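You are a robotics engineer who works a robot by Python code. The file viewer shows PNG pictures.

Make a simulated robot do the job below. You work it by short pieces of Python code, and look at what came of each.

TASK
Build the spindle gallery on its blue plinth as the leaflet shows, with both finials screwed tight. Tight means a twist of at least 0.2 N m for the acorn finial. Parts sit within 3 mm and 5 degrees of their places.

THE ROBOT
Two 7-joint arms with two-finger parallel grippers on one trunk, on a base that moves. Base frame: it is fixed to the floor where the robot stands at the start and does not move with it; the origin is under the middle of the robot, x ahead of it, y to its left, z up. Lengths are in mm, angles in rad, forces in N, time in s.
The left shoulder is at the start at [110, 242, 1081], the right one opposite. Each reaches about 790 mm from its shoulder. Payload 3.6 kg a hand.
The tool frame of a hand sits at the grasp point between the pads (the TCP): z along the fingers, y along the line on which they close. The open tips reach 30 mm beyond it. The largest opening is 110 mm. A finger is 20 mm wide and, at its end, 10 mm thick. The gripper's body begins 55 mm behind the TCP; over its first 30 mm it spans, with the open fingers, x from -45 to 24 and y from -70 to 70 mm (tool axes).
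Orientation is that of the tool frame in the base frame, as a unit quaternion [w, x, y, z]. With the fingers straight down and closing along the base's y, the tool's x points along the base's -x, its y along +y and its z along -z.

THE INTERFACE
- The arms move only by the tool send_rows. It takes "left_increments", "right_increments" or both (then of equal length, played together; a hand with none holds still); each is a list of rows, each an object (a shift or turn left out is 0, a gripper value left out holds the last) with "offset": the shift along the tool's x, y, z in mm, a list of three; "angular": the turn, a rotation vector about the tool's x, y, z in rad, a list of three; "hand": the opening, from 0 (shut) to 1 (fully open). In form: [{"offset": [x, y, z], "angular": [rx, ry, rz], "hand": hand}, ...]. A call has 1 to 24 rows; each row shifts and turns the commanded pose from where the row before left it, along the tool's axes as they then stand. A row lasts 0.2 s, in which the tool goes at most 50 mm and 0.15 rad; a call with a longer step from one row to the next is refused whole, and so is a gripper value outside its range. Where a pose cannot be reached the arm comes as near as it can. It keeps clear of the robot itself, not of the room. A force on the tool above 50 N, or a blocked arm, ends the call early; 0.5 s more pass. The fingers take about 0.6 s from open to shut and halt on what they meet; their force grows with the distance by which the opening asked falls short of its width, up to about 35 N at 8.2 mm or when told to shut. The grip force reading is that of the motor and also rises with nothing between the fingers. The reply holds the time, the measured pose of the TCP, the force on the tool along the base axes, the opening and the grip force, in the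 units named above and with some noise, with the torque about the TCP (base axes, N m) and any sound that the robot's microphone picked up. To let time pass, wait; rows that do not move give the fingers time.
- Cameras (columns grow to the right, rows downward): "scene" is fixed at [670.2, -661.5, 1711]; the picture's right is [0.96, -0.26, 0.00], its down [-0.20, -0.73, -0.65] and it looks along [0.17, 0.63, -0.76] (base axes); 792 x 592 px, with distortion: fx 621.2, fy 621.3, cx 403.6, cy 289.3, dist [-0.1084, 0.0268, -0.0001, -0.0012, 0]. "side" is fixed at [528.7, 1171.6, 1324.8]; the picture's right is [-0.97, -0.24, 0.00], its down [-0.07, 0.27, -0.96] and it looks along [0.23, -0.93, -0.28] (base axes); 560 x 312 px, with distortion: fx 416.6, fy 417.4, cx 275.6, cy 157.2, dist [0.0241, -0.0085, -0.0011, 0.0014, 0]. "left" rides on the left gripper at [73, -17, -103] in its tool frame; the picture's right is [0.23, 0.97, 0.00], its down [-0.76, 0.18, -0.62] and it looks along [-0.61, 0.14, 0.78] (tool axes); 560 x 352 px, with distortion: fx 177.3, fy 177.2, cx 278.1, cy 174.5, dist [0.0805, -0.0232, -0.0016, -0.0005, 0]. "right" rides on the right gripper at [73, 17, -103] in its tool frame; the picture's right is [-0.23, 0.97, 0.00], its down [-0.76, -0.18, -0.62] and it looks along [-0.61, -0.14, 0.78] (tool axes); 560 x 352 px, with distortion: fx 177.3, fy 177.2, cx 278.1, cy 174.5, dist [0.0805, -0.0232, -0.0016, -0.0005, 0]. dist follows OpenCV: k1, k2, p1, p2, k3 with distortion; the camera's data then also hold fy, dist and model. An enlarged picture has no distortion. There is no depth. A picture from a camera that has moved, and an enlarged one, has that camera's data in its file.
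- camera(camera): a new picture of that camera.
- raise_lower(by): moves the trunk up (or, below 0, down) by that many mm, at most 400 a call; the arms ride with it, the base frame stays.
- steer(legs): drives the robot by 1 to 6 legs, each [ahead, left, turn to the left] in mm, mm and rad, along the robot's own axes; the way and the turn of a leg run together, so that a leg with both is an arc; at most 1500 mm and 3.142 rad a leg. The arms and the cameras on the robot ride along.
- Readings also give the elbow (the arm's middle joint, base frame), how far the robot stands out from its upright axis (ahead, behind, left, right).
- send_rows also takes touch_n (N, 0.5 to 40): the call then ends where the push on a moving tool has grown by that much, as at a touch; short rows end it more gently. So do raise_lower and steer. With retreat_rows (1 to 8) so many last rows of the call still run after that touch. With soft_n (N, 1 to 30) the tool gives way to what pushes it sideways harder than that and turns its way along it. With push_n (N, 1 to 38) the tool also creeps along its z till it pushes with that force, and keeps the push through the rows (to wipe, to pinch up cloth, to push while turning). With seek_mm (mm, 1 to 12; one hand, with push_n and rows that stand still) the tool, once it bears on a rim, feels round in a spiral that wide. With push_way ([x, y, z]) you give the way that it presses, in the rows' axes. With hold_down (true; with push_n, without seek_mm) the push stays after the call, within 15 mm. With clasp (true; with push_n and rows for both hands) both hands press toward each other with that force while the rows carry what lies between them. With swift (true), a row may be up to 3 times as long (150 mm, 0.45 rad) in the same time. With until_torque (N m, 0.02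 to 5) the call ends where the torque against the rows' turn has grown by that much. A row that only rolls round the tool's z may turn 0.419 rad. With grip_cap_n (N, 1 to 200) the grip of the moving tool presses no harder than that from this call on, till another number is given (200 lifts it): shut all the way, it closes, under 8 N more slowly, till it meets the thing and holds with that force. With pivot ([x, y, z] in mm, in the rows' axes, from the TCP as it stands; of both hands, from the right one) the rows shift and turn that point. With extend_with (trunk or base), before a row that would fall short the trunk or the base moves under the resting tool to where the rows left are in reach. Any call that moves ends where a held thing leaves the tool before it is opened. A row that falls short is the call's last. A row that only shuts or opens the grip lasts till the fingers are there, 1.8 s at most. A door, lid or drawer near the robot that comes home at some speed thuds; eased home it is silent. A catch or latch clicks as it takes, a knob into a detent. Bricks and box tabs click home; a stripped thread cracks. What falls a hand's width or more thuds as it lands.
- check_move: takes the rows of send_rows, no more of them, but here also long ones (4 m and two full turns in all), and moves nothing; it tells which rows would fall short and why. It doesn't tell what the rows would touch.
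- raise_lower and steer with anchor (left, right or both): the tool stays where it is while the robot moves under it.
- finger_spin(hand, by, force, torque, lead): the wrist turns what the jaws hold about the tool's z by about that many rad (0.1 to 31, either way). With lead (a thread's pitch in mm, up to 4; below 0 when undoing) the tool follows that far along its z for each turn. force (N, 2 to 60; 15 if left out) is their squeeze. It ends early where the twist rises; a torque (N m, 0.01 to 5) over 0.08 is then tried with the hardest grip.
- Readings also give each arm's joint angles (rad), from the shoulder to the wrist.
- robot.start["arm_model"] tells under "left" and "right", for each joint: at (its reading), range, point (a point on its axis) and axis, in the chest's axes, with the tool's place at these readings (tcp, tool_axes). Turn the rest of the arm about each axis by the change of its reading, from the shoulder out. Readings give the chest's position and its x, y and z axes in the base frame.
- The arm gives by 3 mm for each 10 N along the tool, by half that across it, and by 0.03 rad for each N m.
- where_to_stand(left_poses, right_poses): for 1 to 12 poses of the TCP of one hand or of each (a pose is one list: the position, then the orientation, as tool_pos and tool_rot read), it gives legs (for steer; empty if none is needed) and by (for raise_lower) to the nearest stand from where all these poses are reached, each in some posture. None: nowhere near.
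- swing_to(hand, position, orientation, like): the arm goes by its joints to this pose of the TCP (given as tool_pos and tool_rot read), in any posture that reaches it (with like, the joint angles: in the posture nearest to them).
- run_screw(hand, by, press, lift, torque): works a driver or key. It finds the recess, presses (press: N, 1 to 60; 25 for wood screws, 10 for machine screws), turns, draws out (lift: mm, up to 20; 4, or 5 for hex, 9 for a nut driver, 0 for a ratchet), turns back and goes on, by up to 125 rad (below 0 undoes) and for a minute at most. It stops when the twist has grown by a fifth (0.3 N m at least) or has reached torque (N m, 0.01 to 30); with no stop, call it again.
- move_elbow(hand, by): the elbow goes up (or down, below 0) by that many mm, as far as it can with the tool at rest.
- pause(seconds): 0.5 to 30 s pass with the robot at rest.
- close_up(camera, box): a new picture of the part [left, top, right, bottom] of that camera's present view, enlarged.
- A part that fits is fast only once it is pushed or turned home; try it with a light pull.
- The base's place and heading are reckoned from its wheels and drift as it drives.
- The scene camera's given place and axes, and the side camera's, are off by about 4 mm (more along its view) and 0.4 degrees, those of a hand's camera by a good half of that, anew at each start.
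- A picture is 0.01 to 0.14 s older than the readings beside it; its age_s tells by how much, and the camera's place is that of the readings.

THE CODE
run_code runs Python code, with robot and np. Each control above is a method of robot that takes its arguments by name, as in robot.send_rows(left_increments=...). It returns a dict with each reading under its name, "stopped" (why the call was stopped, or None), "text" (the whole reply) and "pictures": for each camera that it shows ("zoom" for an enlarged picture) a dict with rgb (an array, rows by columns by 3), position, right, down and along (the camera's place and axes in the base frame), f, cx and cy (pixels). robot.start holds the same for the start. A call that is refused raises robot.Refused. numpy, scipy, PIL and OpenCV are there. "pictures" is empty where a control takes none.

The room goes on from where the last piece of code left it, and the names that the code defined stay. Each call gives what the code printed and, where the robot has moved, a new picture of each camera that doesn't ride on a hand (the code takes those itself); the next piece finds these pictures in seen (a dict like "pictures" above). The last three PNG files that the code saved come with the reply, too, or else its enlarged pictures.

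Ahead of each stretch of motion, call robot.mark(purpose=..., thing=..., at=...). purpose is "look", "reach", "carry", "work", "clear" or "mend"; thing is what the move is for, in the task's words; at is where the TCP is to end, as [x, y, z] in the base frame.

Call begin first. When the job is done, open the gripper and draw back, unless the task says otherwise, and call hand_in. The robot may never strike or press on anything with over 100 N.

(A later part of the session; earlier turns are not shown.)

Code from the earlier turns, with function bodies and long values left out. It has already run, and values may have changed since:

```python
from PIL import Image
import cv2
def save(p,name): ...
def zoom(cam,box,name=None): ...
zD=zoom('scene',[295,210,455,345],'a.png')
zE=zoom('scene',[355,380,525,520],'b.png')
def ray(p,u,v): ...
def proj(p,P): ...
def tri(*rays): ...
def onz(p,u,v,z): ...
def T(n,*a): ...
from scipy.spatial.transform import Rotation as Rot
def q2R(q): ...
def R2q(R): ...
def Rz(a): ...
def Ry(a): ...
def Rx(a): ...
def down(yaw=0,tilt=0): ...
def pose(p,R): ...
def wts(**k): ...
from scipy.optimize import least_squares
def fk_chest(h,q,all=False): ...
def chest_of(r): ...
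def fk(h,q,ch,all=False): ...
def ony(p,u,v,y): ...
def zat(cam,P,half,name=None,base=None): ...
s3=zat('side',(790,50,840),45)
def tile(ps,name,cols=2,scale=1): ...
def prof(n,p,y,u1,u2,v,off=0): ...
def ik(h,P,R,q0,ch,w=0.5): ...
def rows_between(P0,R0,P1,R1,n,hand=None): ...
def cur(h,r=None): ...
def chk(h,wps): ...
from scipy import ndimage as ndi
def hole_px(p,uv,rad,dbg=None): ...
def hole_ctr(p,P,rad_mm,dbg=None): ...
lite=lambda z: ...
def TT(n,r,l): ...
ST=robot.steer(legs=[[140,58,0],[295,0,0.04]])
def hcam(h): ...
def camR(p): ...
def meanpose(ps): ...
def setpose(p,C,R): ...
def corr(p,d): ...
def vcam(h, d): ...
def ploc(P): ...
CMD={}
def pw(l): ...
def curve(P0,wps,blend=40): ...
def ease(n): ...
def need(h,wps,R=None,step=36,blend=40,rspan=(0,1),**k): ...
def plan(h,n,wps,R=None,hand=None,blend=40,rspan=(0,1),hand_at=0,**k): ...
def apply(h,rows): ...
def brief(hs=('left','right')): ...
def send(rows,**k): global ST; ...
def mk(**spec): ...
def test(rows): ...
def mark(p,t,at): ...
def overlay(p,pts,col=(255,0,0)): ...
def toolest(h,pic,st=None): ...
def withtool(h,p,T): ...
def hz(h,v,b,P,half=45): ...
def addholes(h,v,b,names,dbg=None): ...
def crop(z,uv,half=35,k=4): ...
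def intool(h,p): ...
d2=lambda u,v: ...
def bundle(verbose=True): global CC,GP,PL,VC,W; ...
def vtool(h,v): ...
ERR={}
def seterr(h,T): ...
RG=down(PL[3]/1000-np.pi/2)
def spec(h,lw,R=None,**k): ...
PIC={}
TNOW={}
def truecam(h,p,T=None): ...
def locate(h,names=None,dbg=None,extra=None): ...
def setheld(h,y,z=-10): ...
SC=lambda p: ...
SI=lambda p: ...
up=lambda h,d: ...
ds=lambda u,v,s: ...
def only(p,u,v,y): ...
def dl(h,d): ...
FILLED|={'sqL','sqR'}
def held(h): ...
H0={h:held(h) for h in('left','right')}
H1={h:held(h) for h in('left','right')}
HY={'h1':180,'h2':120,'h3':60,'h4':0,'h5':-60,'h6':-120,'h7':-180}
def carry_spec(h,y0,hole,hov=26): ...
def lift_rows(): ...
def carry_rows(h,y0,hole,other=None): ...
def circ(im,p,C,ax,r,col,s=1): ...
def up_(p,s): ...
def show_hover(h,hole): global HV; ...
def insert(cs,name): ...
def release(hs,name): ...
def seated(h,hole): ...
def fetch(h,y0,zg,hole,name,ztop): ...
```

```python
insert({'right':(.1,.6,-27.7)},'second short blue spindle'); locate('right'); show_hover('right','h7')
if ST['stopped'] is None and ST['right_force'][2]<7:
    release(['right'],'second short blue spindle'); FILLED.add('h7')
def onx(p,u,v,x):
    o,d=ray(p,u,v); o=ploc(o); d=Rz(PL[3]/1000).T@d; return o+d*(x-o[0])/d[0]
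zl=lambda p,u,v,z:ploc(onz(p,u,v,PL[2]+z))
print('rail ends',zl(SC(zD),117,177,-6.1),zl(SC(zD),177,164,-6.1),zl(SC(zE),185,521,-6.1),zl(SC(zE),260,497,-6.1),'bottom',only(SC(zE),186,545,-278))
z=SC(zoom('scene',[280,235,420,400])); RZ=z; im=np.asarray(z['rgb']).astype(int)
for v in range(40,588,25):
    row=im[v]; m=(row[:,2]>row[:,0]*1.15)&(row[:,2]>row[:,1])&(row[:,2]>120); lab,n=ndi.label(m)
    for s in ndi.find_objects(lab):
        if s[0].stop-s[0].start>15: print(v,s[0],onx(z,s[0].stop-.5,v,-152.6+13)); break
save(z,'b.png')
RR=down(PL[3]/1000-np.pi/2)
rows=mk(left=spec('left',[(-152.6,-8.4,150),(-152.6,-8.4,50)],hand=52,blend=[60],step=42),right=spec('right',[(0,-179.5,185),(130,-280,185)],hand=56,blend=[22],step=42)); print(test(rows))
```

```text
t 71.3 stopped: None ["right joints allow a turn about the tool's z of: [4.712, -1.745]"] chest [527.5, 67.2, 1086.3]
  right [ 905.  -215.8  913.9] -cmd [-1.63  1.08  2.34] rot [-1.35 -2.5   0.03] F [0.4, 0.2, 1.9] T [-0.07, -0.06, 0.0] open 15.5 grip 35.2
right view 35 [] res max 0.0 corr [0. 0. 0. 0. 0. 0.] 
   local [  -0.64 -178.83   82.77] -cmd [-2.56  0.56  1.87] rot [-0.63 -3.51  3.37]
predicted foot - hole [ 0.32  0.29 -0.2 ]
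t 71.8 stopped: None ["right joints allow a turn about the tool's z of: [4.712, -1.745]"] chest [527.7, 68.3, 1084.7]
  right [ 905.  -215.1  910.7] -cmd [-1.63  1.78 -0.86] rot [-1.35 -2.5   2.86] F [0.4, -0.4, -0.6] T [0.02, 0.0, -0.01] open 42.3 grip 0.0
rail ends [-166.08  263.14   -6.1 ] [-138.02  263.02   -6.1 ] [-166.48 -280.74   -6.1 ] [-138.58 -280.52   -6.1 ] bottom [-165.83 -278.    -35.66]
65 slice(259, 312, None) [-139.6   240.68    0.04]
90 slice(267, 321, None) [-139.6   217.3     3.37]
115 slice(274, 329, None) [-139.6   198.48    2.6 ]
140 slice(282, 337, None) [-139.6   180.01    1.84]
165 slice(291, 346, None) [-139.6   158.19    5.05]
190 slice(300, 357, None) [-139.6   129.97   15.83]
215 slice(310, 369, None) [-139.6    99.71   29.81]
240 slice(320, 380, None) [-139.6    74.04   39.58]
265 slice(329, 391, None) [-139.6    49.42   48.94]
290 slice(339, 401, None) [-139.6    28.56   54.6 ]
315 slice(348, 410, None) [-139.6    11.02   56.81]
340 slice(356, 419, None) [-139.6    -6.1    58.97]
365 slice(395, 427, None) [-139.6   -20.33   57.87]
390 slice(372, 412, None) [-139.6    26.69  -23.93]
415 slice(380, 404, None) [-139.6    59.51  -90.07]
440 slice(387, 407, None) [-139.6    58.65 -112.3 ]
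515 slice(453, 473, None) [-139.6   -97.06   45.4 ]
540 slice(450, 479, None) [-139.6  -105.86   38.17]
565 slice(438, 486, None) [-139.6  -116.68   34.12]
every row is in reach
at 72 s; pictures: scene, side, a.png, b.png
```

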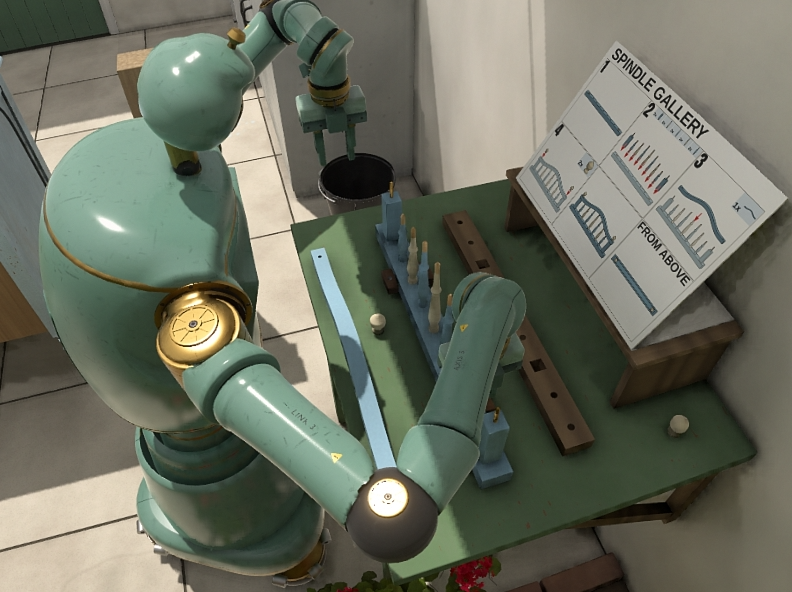

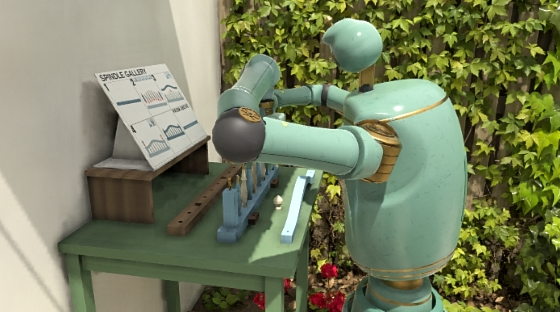

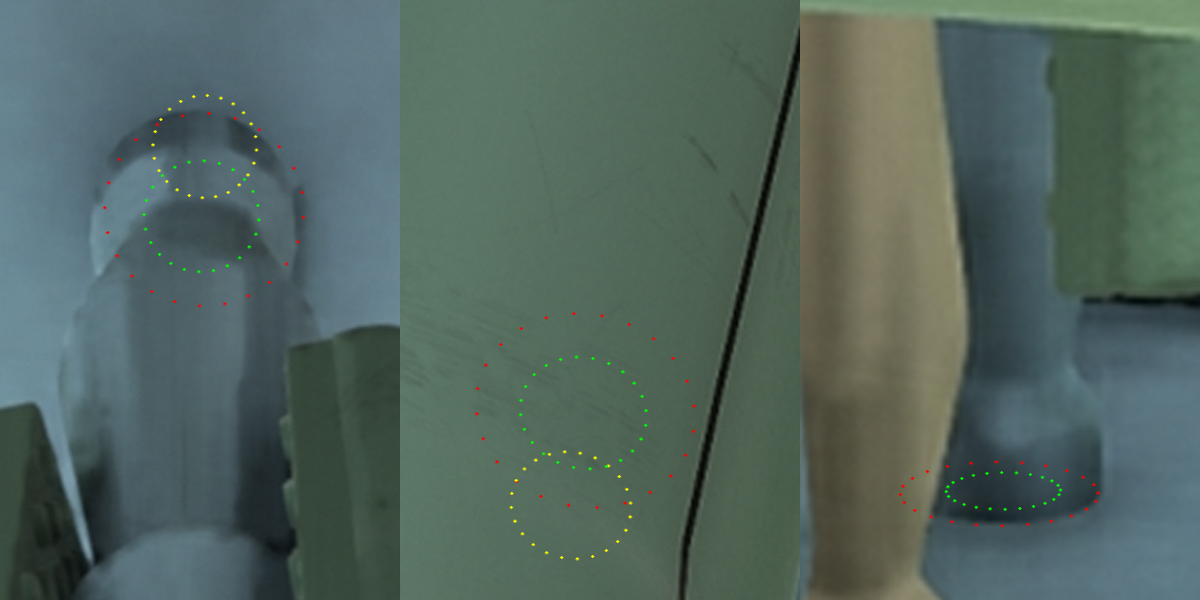

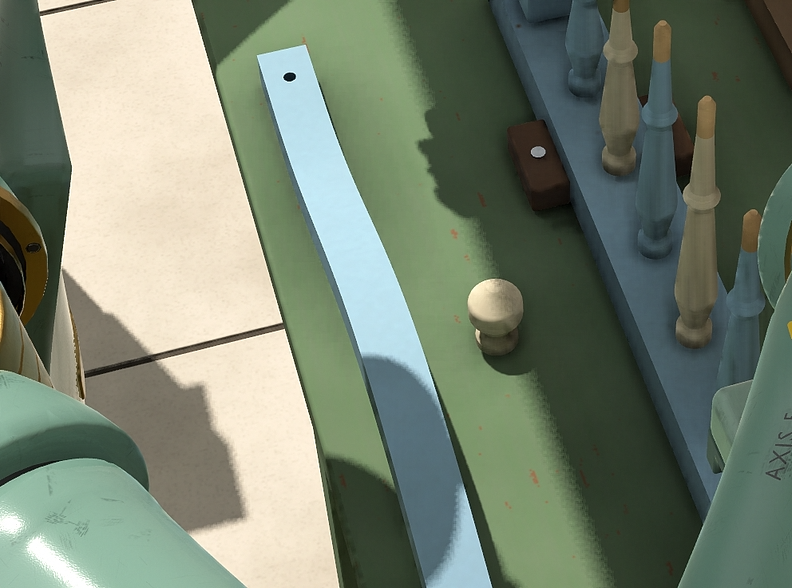

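```python
ERR['left']=(np.array([-2.2,-.3,.5]),ERR['left'][1])
rows=mk(left=spec('left',[(-152.6,-8.4,150),(-152.6,-8.4,46)],hand=52,blend=[60],step=42),right=spec('right',[(0,-179.5,185),(130,-280,185)],hand=56,blend=[22],step=42)); t=test(rows); print(t)
if t.startswith('every'):
    mark('reach','the arched rail',pw((-152.6,-8.4,46))); send(rows); print(ST['left_joint angles'],ST['left_elbow'],ST['right_elbow'])
    locate('left'); locate('right',['railR'])
    NT={'L':(0,250,136),'1':(0,180,117),'2':(0,120,137.8),'3':(0,60,161.1),'4':(0,0,171.3),'5':(0,-60,161.1),'6':(0,-120,137.8),'7':(0,-180,117),'R':(0,-250,136)}
    tile([overlay(truecam(h,PIC[h]),[pw(v) for v in NT.values()]+[W['railR']]) for h in('left','right')],'a.png',1,1.7)
    H0['left']=zoom('left',[200,60,356,200]); tile([H0['left']],'b.png',1,2)
```

```text
every row is in reach
t 74.7 stopped: None ["left joints allow a turn about the tool's z of: [4.538, -2.443]", "right joints allow a turn about the tool's z of: [5.236, -1.047]"] chest [527.7, 68.1, 1085.0]
  left [745.1 -51.8 875.9] -cmd [-2.75 -0.22 -0.26] rot [-0.53 -0.63  1.67] F [0.2, -0.3, -0.1] T [0.02, 0.02, -0.04] open 52.7 grip 0.1
  right [1040.2 -312.3 1015.1] -cmd [-0.61  0.08  0.84] rot [1.41 0.39 2.86] F [-0.7, -0.4, -0.3] T [-0.02, -0.02, 0.01] open 55.7 grip 0.0
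[1.798, -0.223, -1.597, 1.813, 2.142, -1.895, 1.075] [836.8, 222.2, 1069.4] [765.4, -393.3, 1151.9]
left view 36 [] res max 0.0 corr [0. 0. 0. 0. 0. 0.] 
   local [-152.7    -7.67   46.09] -cmd [-2.33  0.43  0.59] rot [ 0.63 -4.14 -0.81]
right view 37 [] res max 0.0 corr [0. 0. 0. 0. 0. 0.] 
   local [ 130.79 -279.87  184.05] -cmd [-1.51  0.16  0.45] rot [ 1.15 -0.89  4.16]
at 75 s; pictures: scene, side, a.png, b.png
```

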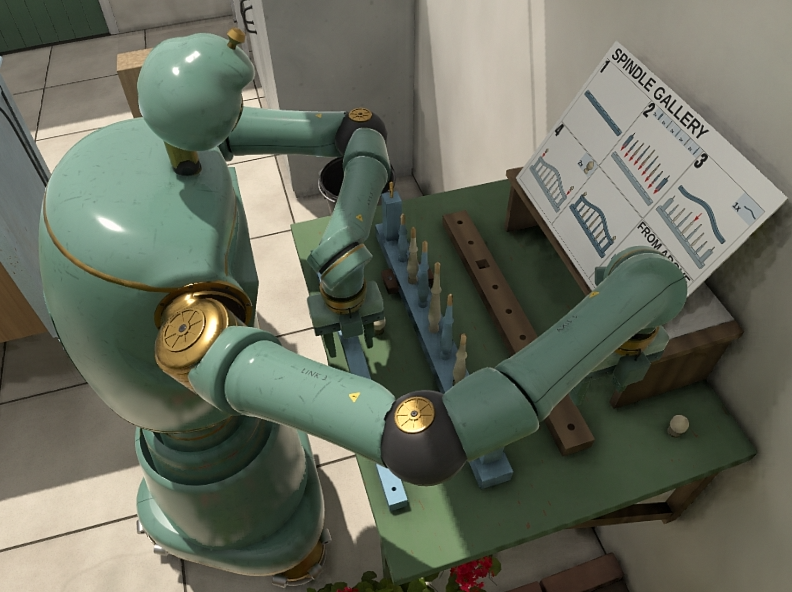

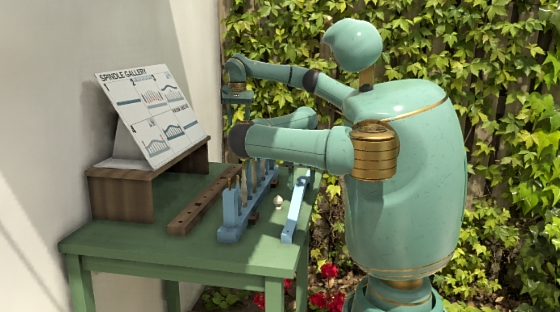

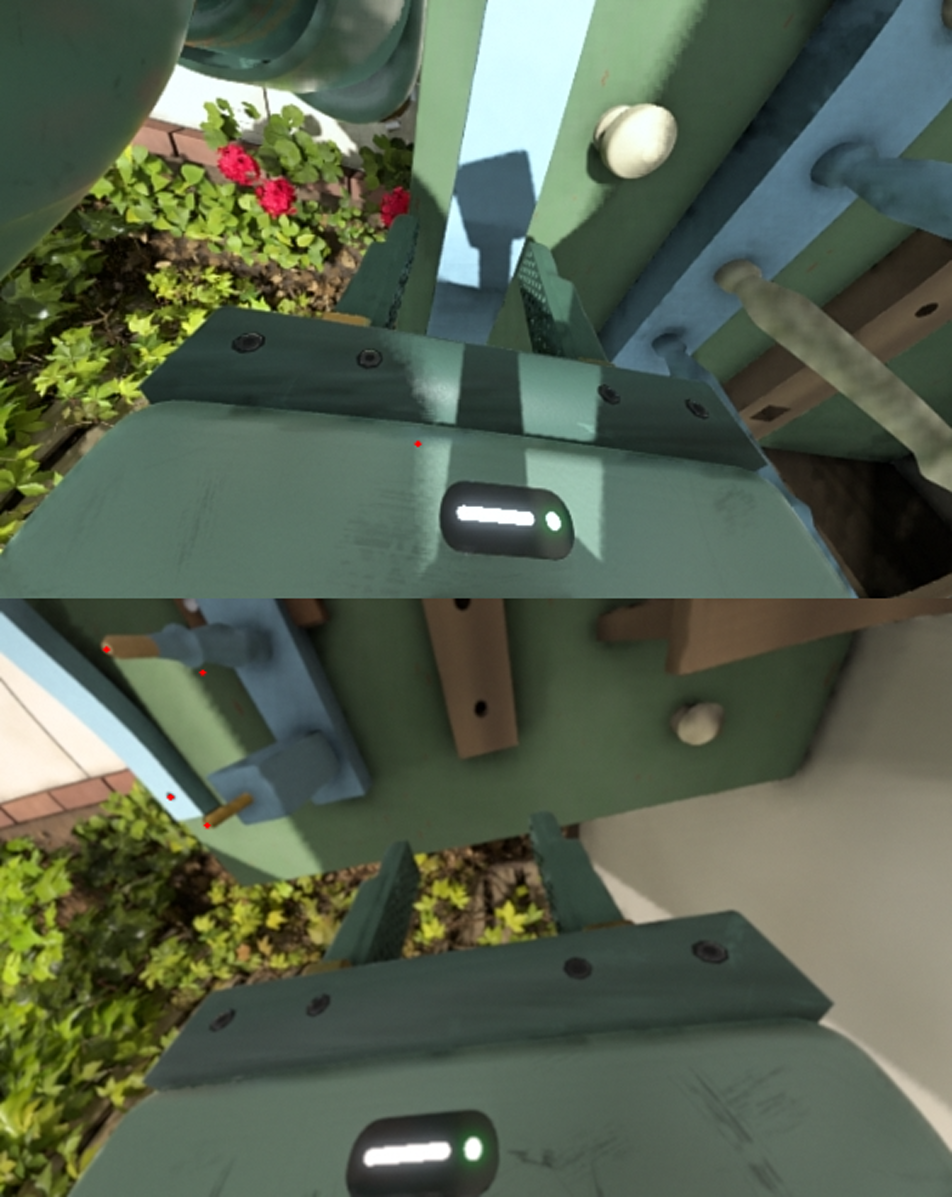

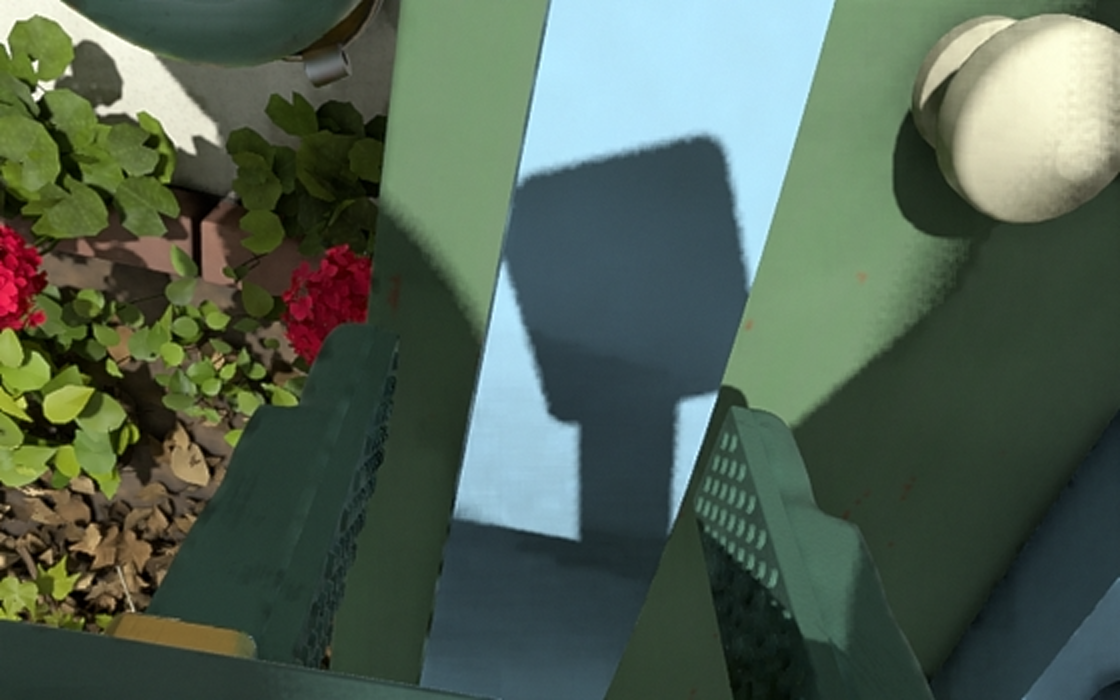

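```python
crops=[];TZ={}
def addcrop(key,p,P,half=25,k=4):
    c,f=crop(p,proj(p,P),half,k); TZ[key]=(p,f); uv=proj(p,P); o=f(0,0); a=(uv-o)*k
    c=c.copy(); cv2.circle(c,(int(a[0]*16),int(a[1]*16)),24,(255,0,0),-1,cv2.LINE_AA,4); cv2.putText(c,' '.join(key),(2,12),0,.4,(255,255,0)); crops.append(c)
def hzoom(h,P,half=45): return truecam(h,zat(h,P,half,base=truecam(h,PIC[h])))
for n in 'L123456': addcrop(('scene',n),SC(zat('scene',pw(NT[n]),60)),pw(NT[n]))
for n in '7R': addcrop(('right',n),hzoom('right',pw(NT[n])),pw(NT[n]))
addcrop(('right','railR'),hzoom('right',W['railR']),W['railR'])
for y in (-185.9,-247.9): addcrop(('right',str(y)),hzoom('right',pw((145,y,-4))),pw((145,y,-4)))
for n in 'L12': addcrop(('side',n),SI(zat('side',pw(NT[n]),45)),pw(NT[n]))
tile(crops,'a.png',5)
F1=T('fin1',(SC(zD),408,456),(SI(s3),255.7,94)); print(ploc(F1))
F1z=hzoom('left',F1); F2=np.array([1222,-327,846.]); F2z=hzoom('right',F2); tile([overlay(F1z,[F1]),overlay(F2z,[F2])],'b.png',1,2)
```

```text
fin1 [807.62   7.9  846.37] [0.1 0.1]
[-88.37  48.95  15.71]
at 75 s; pictures: a.png, b.png
```

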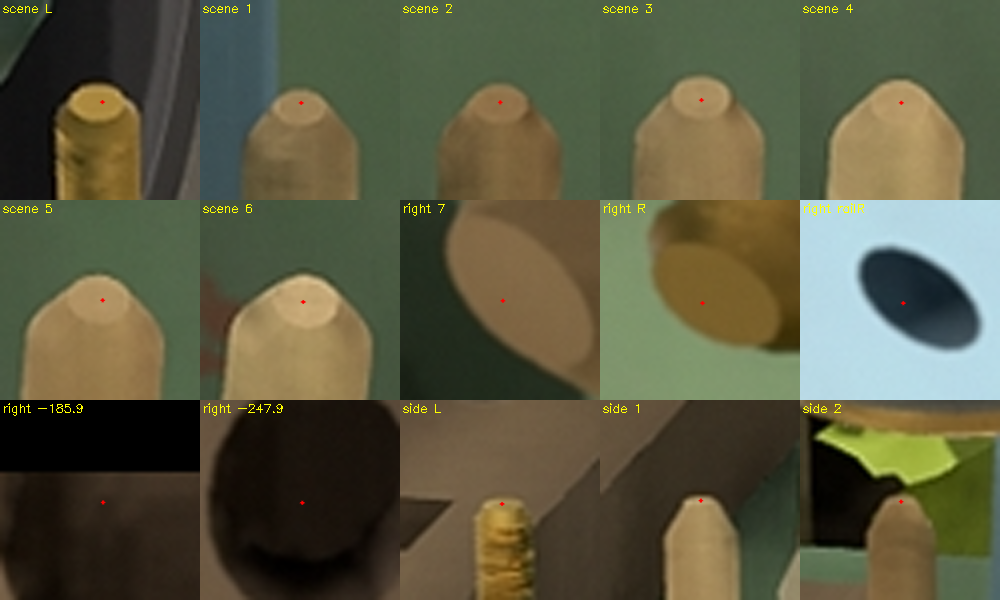

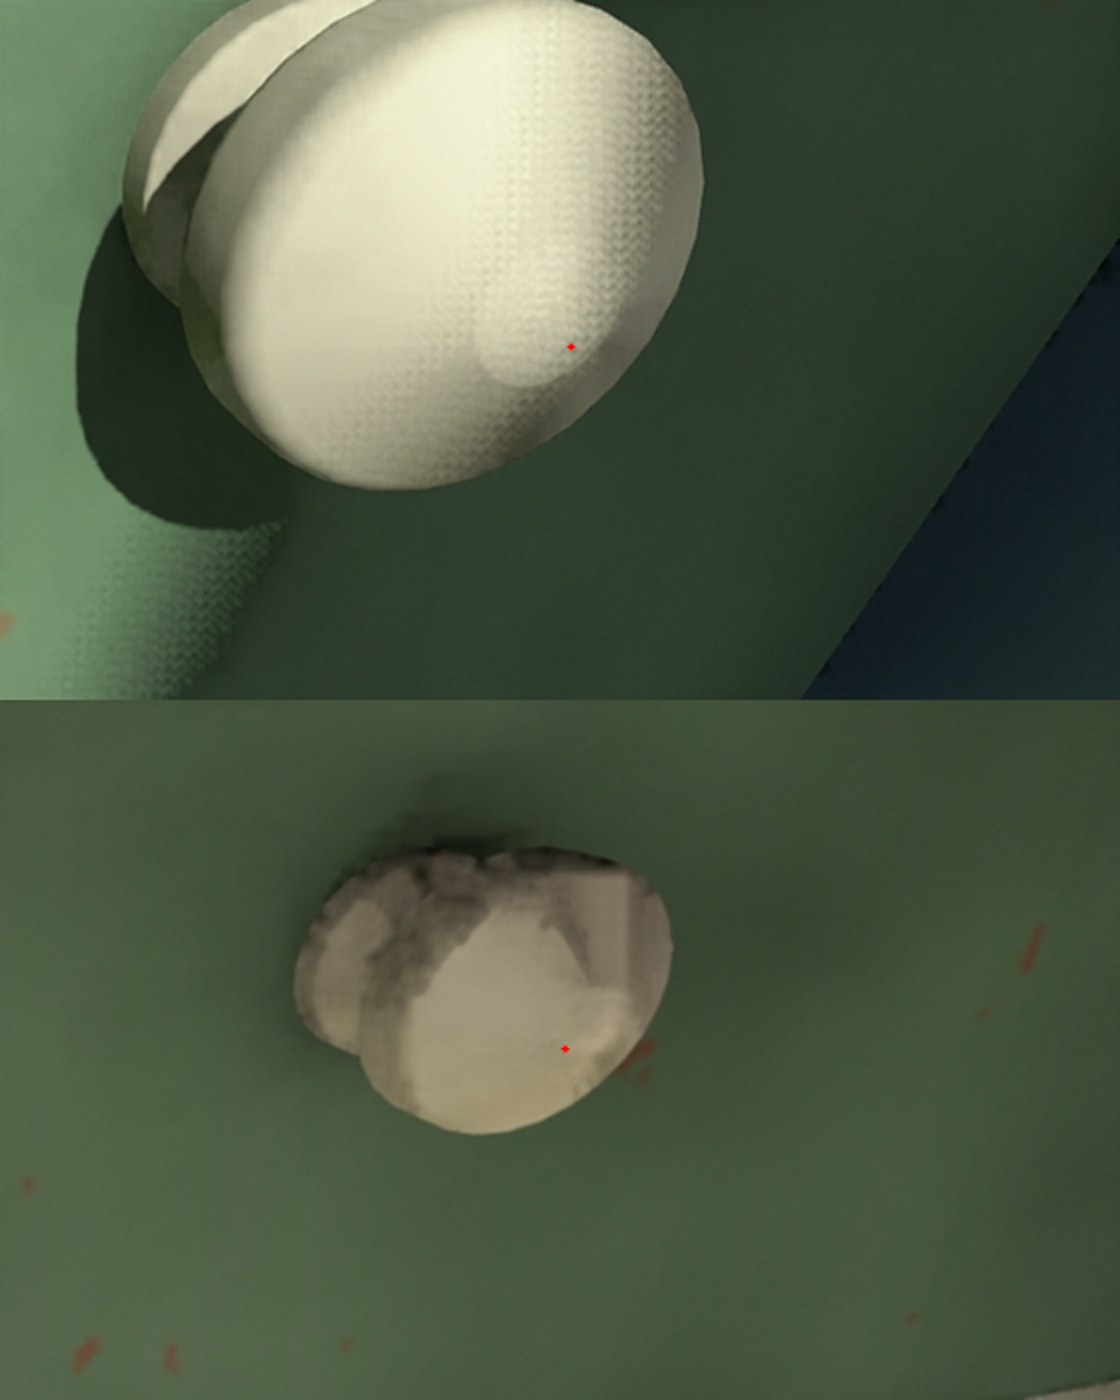

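```python
def refine(h,obs):
    """obs: (true-camera picture, P, uv); updates TNOW[h]"""
    T0=TNOW[h]
    def Td(d): return T0[0]+T0[1]@d[:3],T0[1]@Rot.from_rotvec(d[3:]/1000).as_matrix()
    def f(d): return np.concatenate([(proj(truecam(h,p,Td(d)),P)-uv)/.7 for p,P,uv in obs]+[d/np.array([.7,.7,.7,2.5,2.5,2.5])])
    s=least_squares(f,np.zeros(6)); TNOW[h]=Td(s.x); print(h,'refined',s.x,s.fun[:-6],ploc(TNOW[h][0]))
def ob(key,P,u,v): p,f=TZ[key]; return (p,P,f(u,v))
refine('right',[ob(('right','7'),pw(NT['7']),519,289),ob(('right','R'),pw(NT['R']),716,294),ob(('right','railR'),W['railR'],920,298)])
z=truecam('left',H0['left'])
for a,b in [((453,520),(672,530)),((487,330),(735,330)),((549,10),(832,10))]:
    for u,v in (a,b):
        zz=54
        for i in range(4): p=zl(z,*d2(u,v),zz); zz=-6+60*np.cos(np.pi*(p[1]+8.4)/440)**2
        print(p,end='  ')
    print()
z2=SC(zat('scene',pw((-152.6,-8.4,40)),50)); P,R=TNOW['left']
Image.fromarray(overlay(z2,[P+R@np.array([-9.9,s*(26.35+1.28),29.6]) for s in(-1,1)]+[pw((-152.6+s*14,-8.4-k,-6+60*np.cos(np.pi*k/440)**2)) for s in(-1,1) for k in (0,20,40)])).save('a.png')
```

```text
right refined [-0.26 -0.49  0.1   1.95  0.5   0.72] [ 0.04  0.2   0.   -0.15 -0.25 -0.07] [ 130.3  -280.13  183.95]
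[-167.16   -3.88   53.94]  [-138.99    0.83   53.74]  
[-167.47   21.5    51.31]  [-139.38   27.49   50.14]  
[-167.31   52.87   43.23]  [-138.87   59.25   41.06]
at 75 s; pictures: a.png
```

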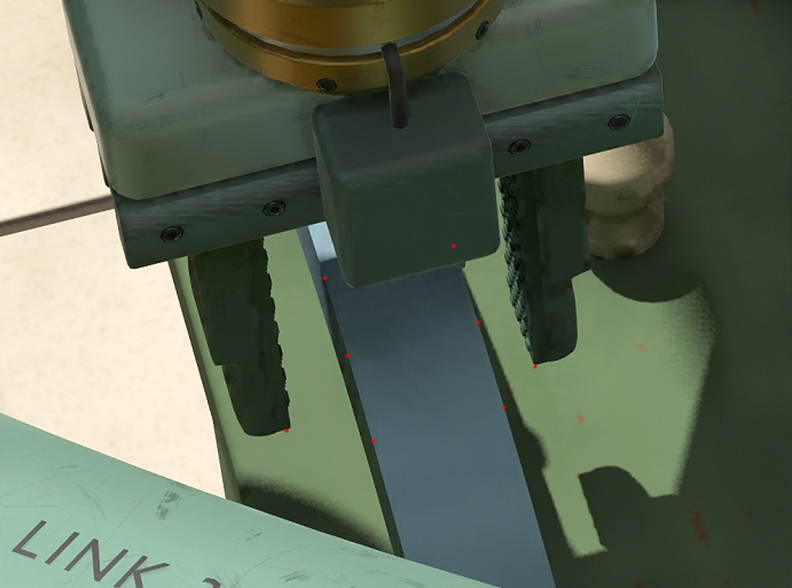

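```python
mark('reach','the arched rail',pw((-152.6,-8.4,46)))
send({'left':[{'hand':0.0,'offset':[0,-.5,0]},{},{},{}]})
print('railR',hole_ctr(SC(zat('scene',W['railR'],60)),W['railR'],12)[1]-W['railR'],'railL',hole_ctr(SI(zat('side',W['railL'],45)),W['railL'],12)[1]-W['railL'])
H1['left']=hcam('left'); CG=[CMD['left'][0].copy(),CMD['left'][1].copy()]
h='left'; rows=mk(left=dict(wps=[dl(h,(0,0,50)),dl(h,(70,4,187)),dl(h,(152.6,8.4,187)),dl(h,(152.6,8.4,174))],blend=[30,40,12],step=27)); t=test(rows); print(len(rows[h]),t)
if t.startswith('every') and 25<ST['left_opening']<29 and ST['left_grasp_force']>30:
    mark('carry','the arched rail',pw((0,0,176))); send(rows); locate('left'); PIC['right']=hcam('right')
    tile([H1['left'],PIC['left'],PIC['right']],'a.png',2,1.4)
```

```text
t 75.8 stopped: None ["left joints allow a turn about the tool's z of: [4.538, -2.443]"] chest [527.8, 68.1, 1084.9]
  left [746.4 -51.8 876. ] -cmd [-0.95 -0.2  -0.16] rot [-1.97  0.76  1.67] F [0.2, 1.2, -0.1] T [-0.01, 0.04, 0.0] open 27.8 grip 35.1
railR [-0.4  -0.03  0.  ] railL [ 0.22 -0.27  0.  ]
13 every row is in reach
t 78.8 stopped: None ["left joints allow a turn about the tool's z of: [4.189, -2.793]"] chest [527.8, 68.1, 1084.9]
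  left [ 898.   -36.5 1051. ] -cmd [-1.51  0.82  0.84] rot [-0.53 -0.63  1.67] F [0.1, -0.5, -1.6] T [0.01, 0.01, 0.01] open 27.8 grip 35.0
left view 38 [] res max 0.0 corr [0. 0. 0. 0. 0. 0.] 
   local [ -0.04   1.32 220.55] -cmd [-1.79  1.04  1.05] rot [ 0.35 -3.53 -0.63]
at 79 s; pictures: scene, side, a.png
```

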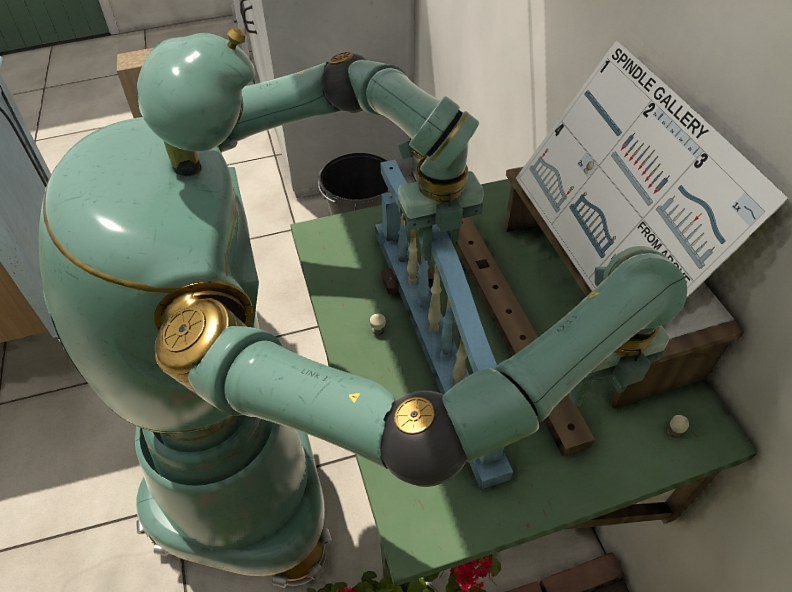

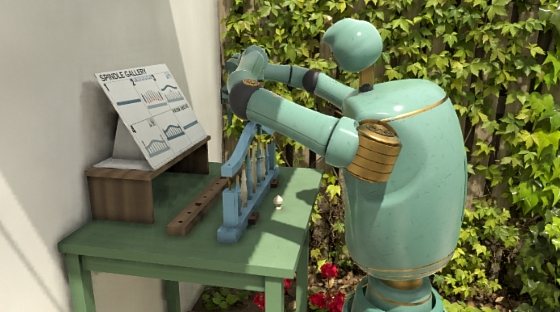

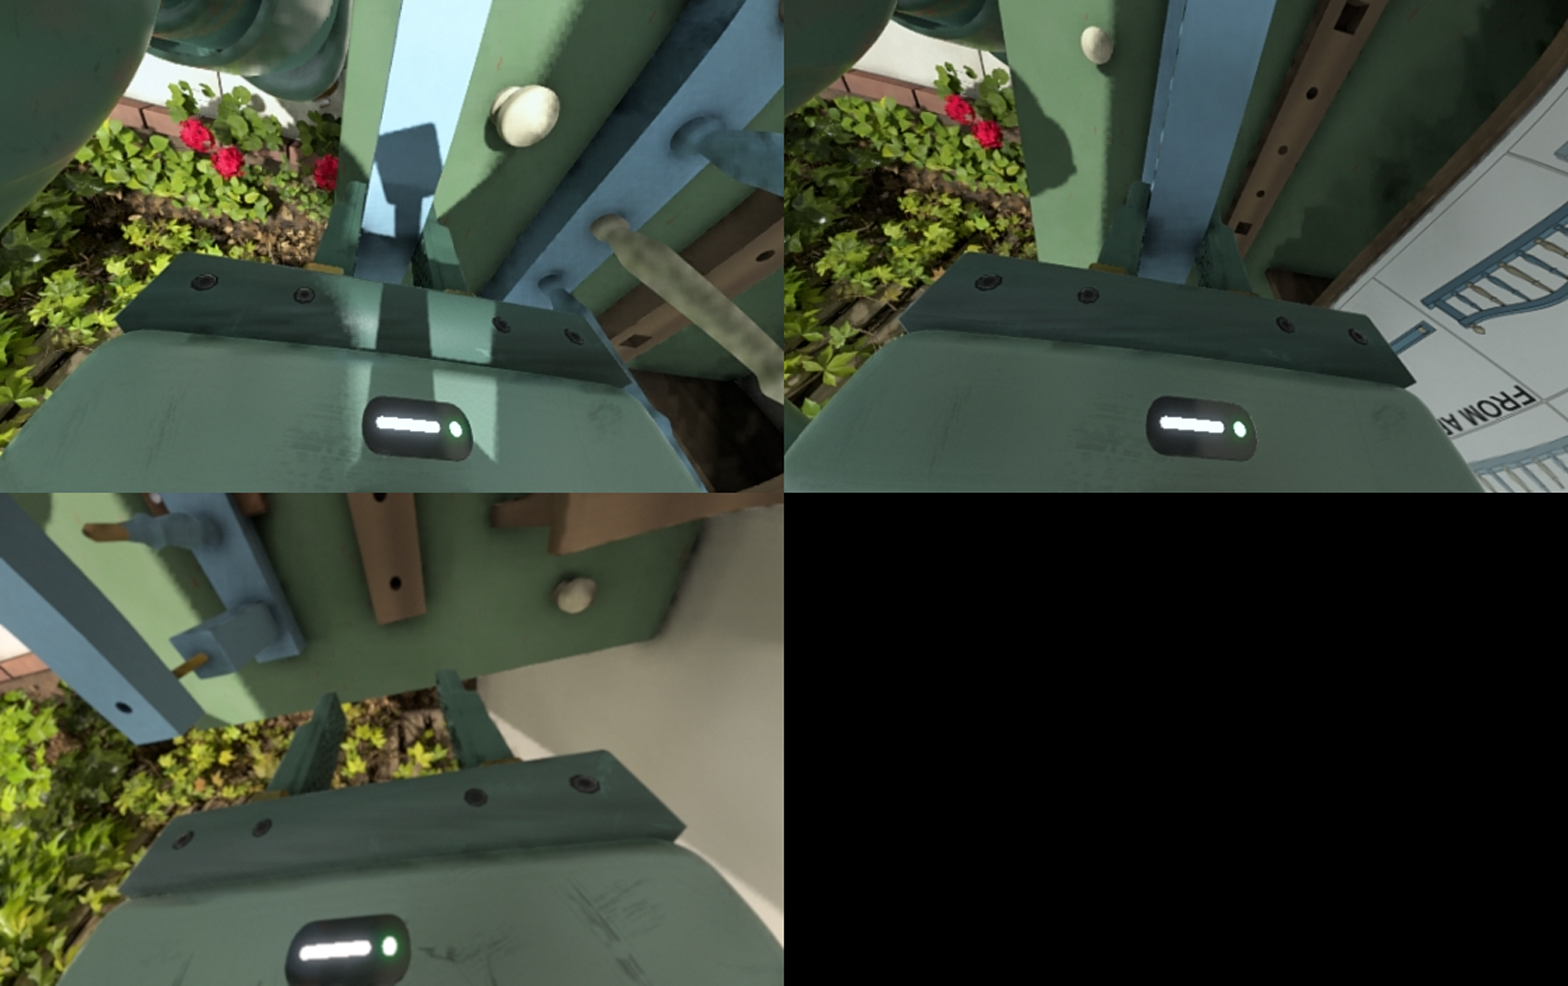

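```python
def railviews(zt):
    global RV
    RV={'scL':SC(zat('scene',pw((0,250,zt-15)),45)),'siL':SI(zat('side',pw((0,250,zt-15)),35)),'siR':SI(zat('side',pw((0,-250,zt-15)),35)),'rR':hzoom('right',pw((0,-250,zt-20)),60)}
railviews(168)
tile([up_(RV['siL'],2),up_(RV['siR'],2)],'a.png',1); tile([up_(RV['rR'],2),RV['scL']],'b.png',1)
dbg=[]
for k,P in (('scL',(0,250,168)),('siL',(0,250,168)),('rR',(0,-250,168))):
    r=hole_ctr(RV[k],pw(P),11,dbg); print(k,None if r is None else (r[0],ploc(r[1]),2*np.sqrt(r[2]/np.pi)))
crops=[]
addcrop(('right','7'),hzoom('right',pw(NT['7'])),pw(NT['7'])); tile(dbg+crops,'c.png',4)
```

```text
scL (array([387.89, 247.66]), array([  0.27, 251.56, 168.  ]), np.float64(6.89648643385867))
siL (array([264.27,  85.67]), array([  1.19, 245.9 , 168.  ]), np.float64(5.98438161752322))
rR (array([174.08, 242.83]), array([  -2.91, -250.53,  168.  ]), np.float64(6.964483797161495))
at 79 s; pictures: a.png, b.png, c.png
```

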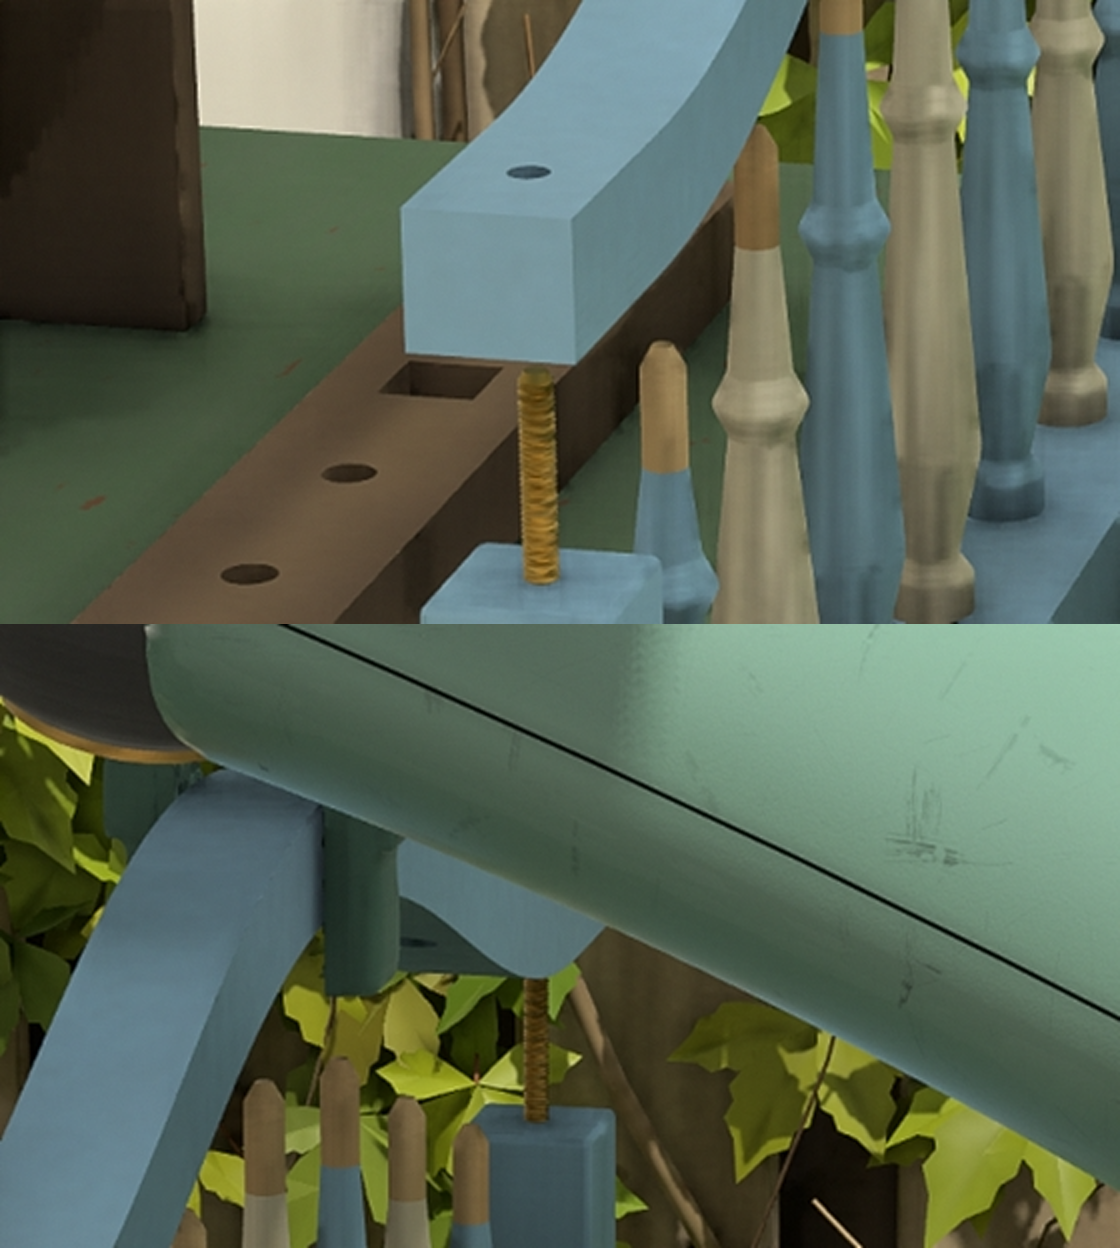

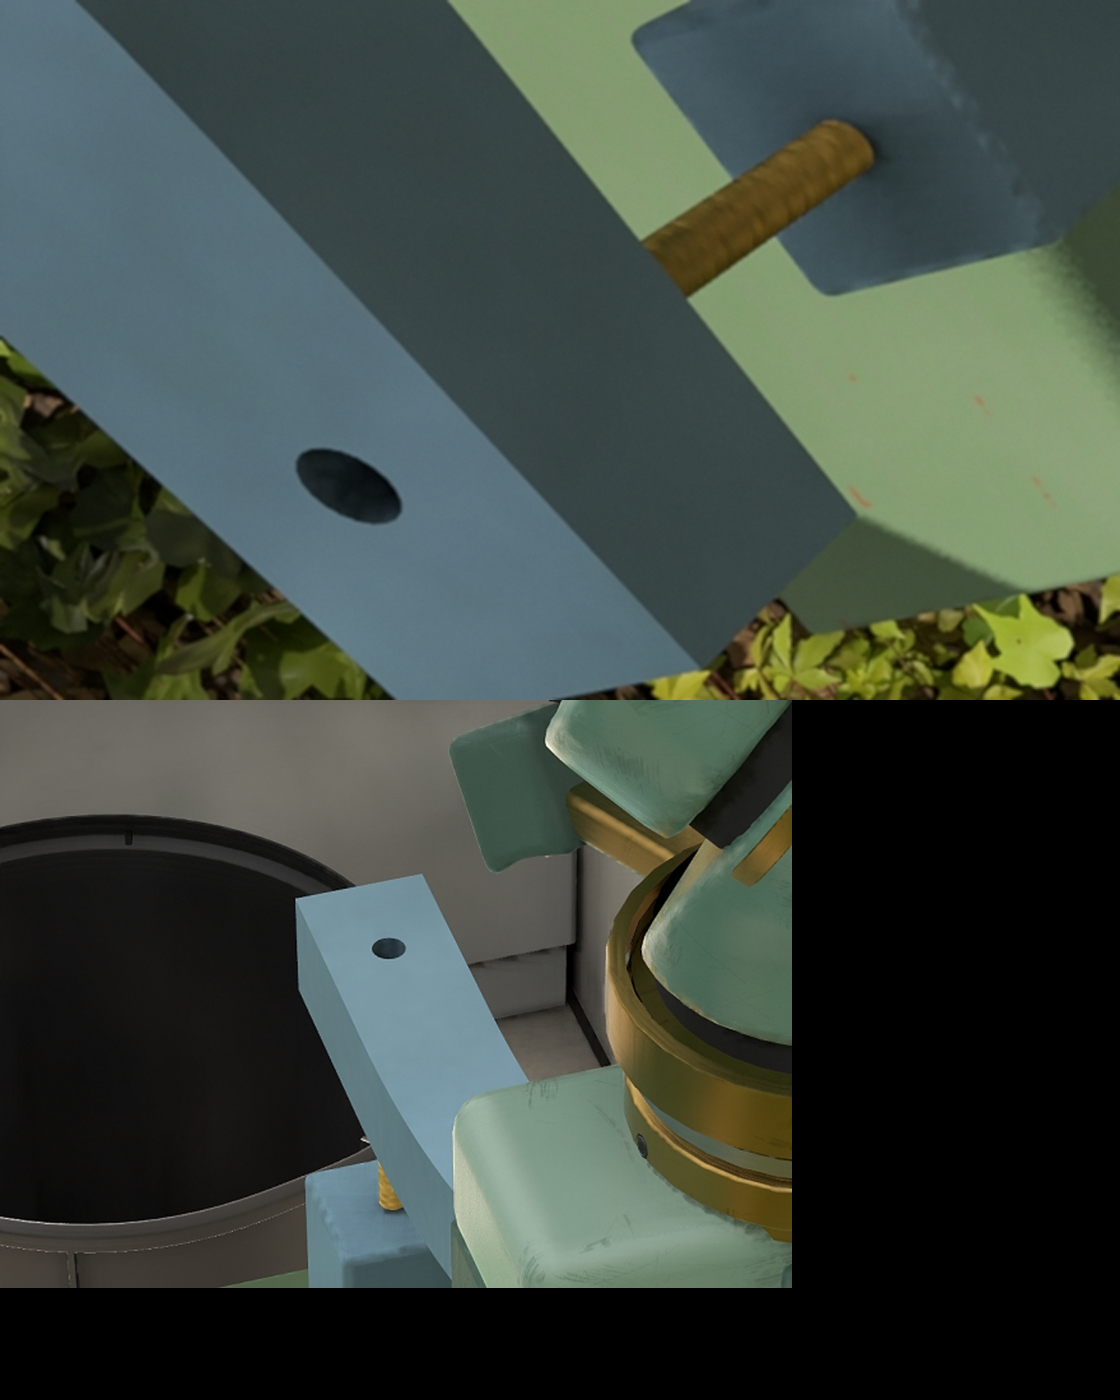

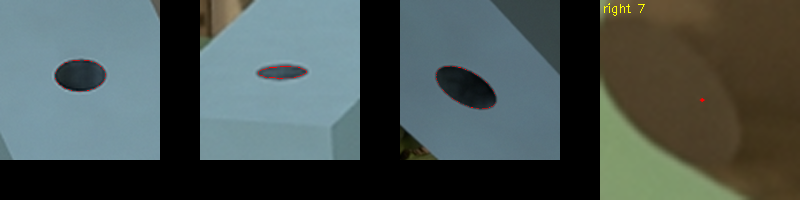

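```python
def dark_ctr(p,P,rad_mm,dbg=None):
    uv=proj(p,P); rad=rad_mm*p['f']/((np.array(P)-p['position'])@p['along']); im=np.asarray(p['rgb']).astype(np.float32); H,Wd=im.shape[:2]
    u0,v0=int(max(0,uv[0]-rad)),int(max(0,uv[1]-rad)); u1,v1=int(min(Wd,uv[0]+rad)),int(min(H,uv[1]+rad))
    if u1-u0<8 or v1-v0<8: return None
    k=4; c=cv2.resize(im[v0:v1,u0:u1],None,fx=k,fy=k,interpolation=cv2.INTER_CUBIC); g=c[...,0]; m=g<np.percentile(g,70)*.72
    lab,n=ndi.label(m); i=lab[int(np.clip((uv[1]-v0)*k,0,m.shape[0]-1)),int(np.clip((uv[0]-u0)*k,0,m.shape[1]-1))]
    if i==0: return None
    cs=cv2.findContours((lab==i).astype(np.uint8),cv2.RETR_EXTERNAL,cv2.CHAIN_APPROX_NONE)[0][0][:,0,:]; cont=(cs+.5)/k-.5+[u0,v0]
    if dbg is not None: d=np.clip(c*1.5,0,255).astype(np.uint8).copy(); cv2.drawContours(d,[cs],-1,(255,0,0),2); dbg.append(cv2.resize(d,(160,160)))
    X=np.array([onz(p,u,v,P[2]) for u,v in cont[::2]]); M=cv2.moments((X[:,:2]-P[:2]).astype(np.float32)); c=np.array([M['m10']/M['m00']+P[0],M['m01']/M['m00']+P[1],P[2]])
    return proj(p,c),c,M['m00']
dbg=[];o=[]
for y,r_ in ((123.85,22),(61.8,12),(-.1,12),(-62,12)):
    P=pw((145,y,-4)); z=hzoom('left',P); r=dark_ctr(z,P,r_,dbg)
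    if r: print(y,r[1]-P,np.sqrt(r[2])); o.append((z,P,r[0]))
refine('left',o); print(1000*Rot.from_matrix(TNOW['left'][1]@RG.T).as_rotvec())
P=pw((145,-247.9,-4)); z=hzoom('right',P); r=dark_ctr(z,P,12,dbg); print(r[1]-P,np.sqrt(r[2])); oR=[(z,P,r[0]),ob(('right','7'),pw(NT['7']),668,89)]
refine('right',oR)
rR=truecam('right',RV['rR']); print('L hole',ploc(tri(ray(RV['scL'],387.89,247.66),ray(RV['siL'],264.27,85.67))[0]))
for zz in (168,169,170): print(zz,zl(rR,174.08,242.83,zz),zl(rR,*d2(702,667),zz),zl(rR,*d2(858,515),zz-24),zl(rR,*d2(448,0),zz-24))
print('stud base',zl(rR,*d2(846,149),100))
zs=SC(zat('scene',pw((0,-90,205)),60)); save(zs,'b.png')
prof_z=lambda y:59.5*np.cos(np.pi*min(abs(y),220)/440)**2
Image.fromarray(overlay(zs,[pw((s*14,-k,169+prof_z(k))) for s in(-1,1) for k in range(20,200,20)])).save('b.png')
tile(dbg,'a.png',5)
```

```text
123.85 [-0.03  1.13  0.  ] 21.49445725876429
61.8 [-0.12  2.04  0.  ] 10.349729210185682
-0.1 [-0.14  1.86  0.  ] 10.41060655184333
-62 [-0.21  1.75  0.  ] 10.515006829169984
left refined [-1.24 -0.55 -1.04 -0.34 -1.06  0.28] [ 0.74 -2.05 -1.57  3.11 -0.19  0.52  0.75 -0.85] [ -0.59   0.09 221.58]
[-0.7  -3.91 -0.92]
[-0.69  0.1   0.  ] 10.512147068851451
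right refined [-0.24  0.46  0.22 -1.29  0.29 -1.06] [ 0.1  -0.15  0.03  0.08] [ 130.76 -280.38  183.73]
L hole [ -0.23 250.03 169.38]
168 [  -1.96 -250.77  168.  ] [  12.46 -272.76  168.  ] [  12.44 -272.92  144.  ] [  12.4  -223.06  144.  ]
169 [  -0.66 -250.41  169.  ] [  13.63 -272.21  169.  ] [  13.41 -272.47  145.  ] [  13.37 -222.96  145.  ]
170 [   0.63 -250.06  170.  ] [  14.8  -271.67  170.  ] [  14.38 -272.01  146.  ] [  14.34 -222.87  146.  ]
stud base [  -0.2  -250.42  100.  ]
at 79 s; pictures: b.png, a.png
```

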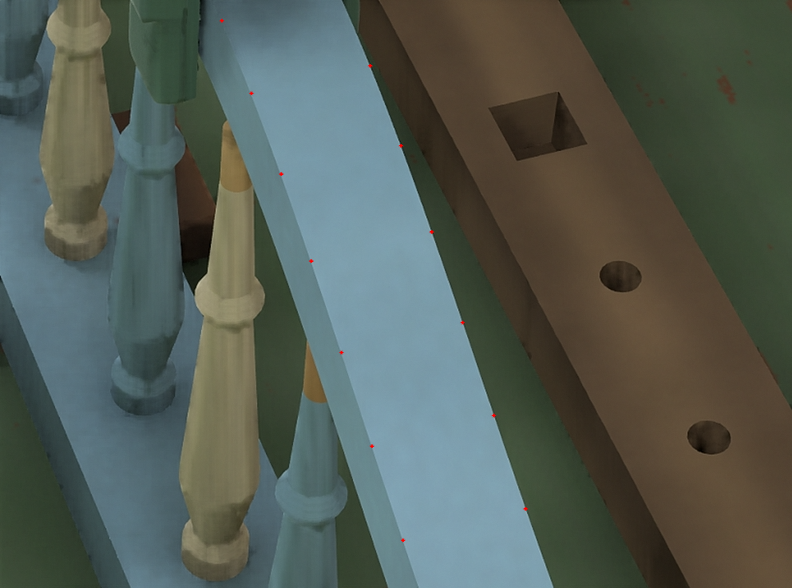

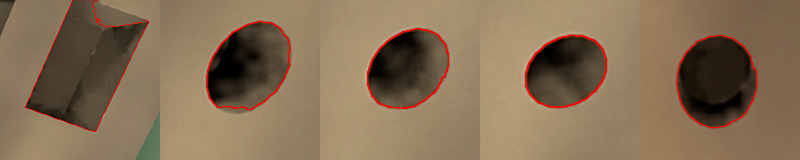

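```python
h='left'; mark('carry','the arched rail',pw((0,0,176)))
send({h:plan(h,5,[dl(h,(.3,0,-4)),dl(h,(.3,0,-22))],blend=1)},touch_n=5)
def railmeas(zt):
    railviews(zt); r={k:hole_ctr(RV[k],pw(P),11) for k,P in (('scL',(0,250,zt)),('siL',(0,250,zt)),('rR',(0,-250,zt)))}
    for k in r: print(k,None if r[k] is None else ploc(r[k][1]))
    if r['scL'] and r['siL']: print('L',ploc(tri(ray(RV['scL'],*r['scL'][0]),ray(RV['siL'],*r['siL'][0]))[0]))
    tile([RV['siL'],RV['siR'],RV['rR'],zat('side',pw((5,60,150)),40)],'a.png',2,1.4)
railmeas(147.3)
```

```text
t 80.3 stopped: None ["left joints allow a turn about the tool's z of: [4.189, -2.793]"] chest [527.9, 68.1, 1084.9]
  left [ 897.7  -37.4 1029.1] -cmd [-2.11 -0.1   0.94] rot [-0.53 -0.63  1.67] F [0.2, 0.6, -2.3] T [0.0, -0.04, 0.02] open 27.8 grip 35.0
scL [ -0.4  248.62 147.3 ]
siL [ -0.66 250.86 147.3 ]
rR [   0.64 -250.83  147.3 ]
L [ -0.24 249.37 146.8 ]
at 80 s; pictures: scene, side, a.png
```

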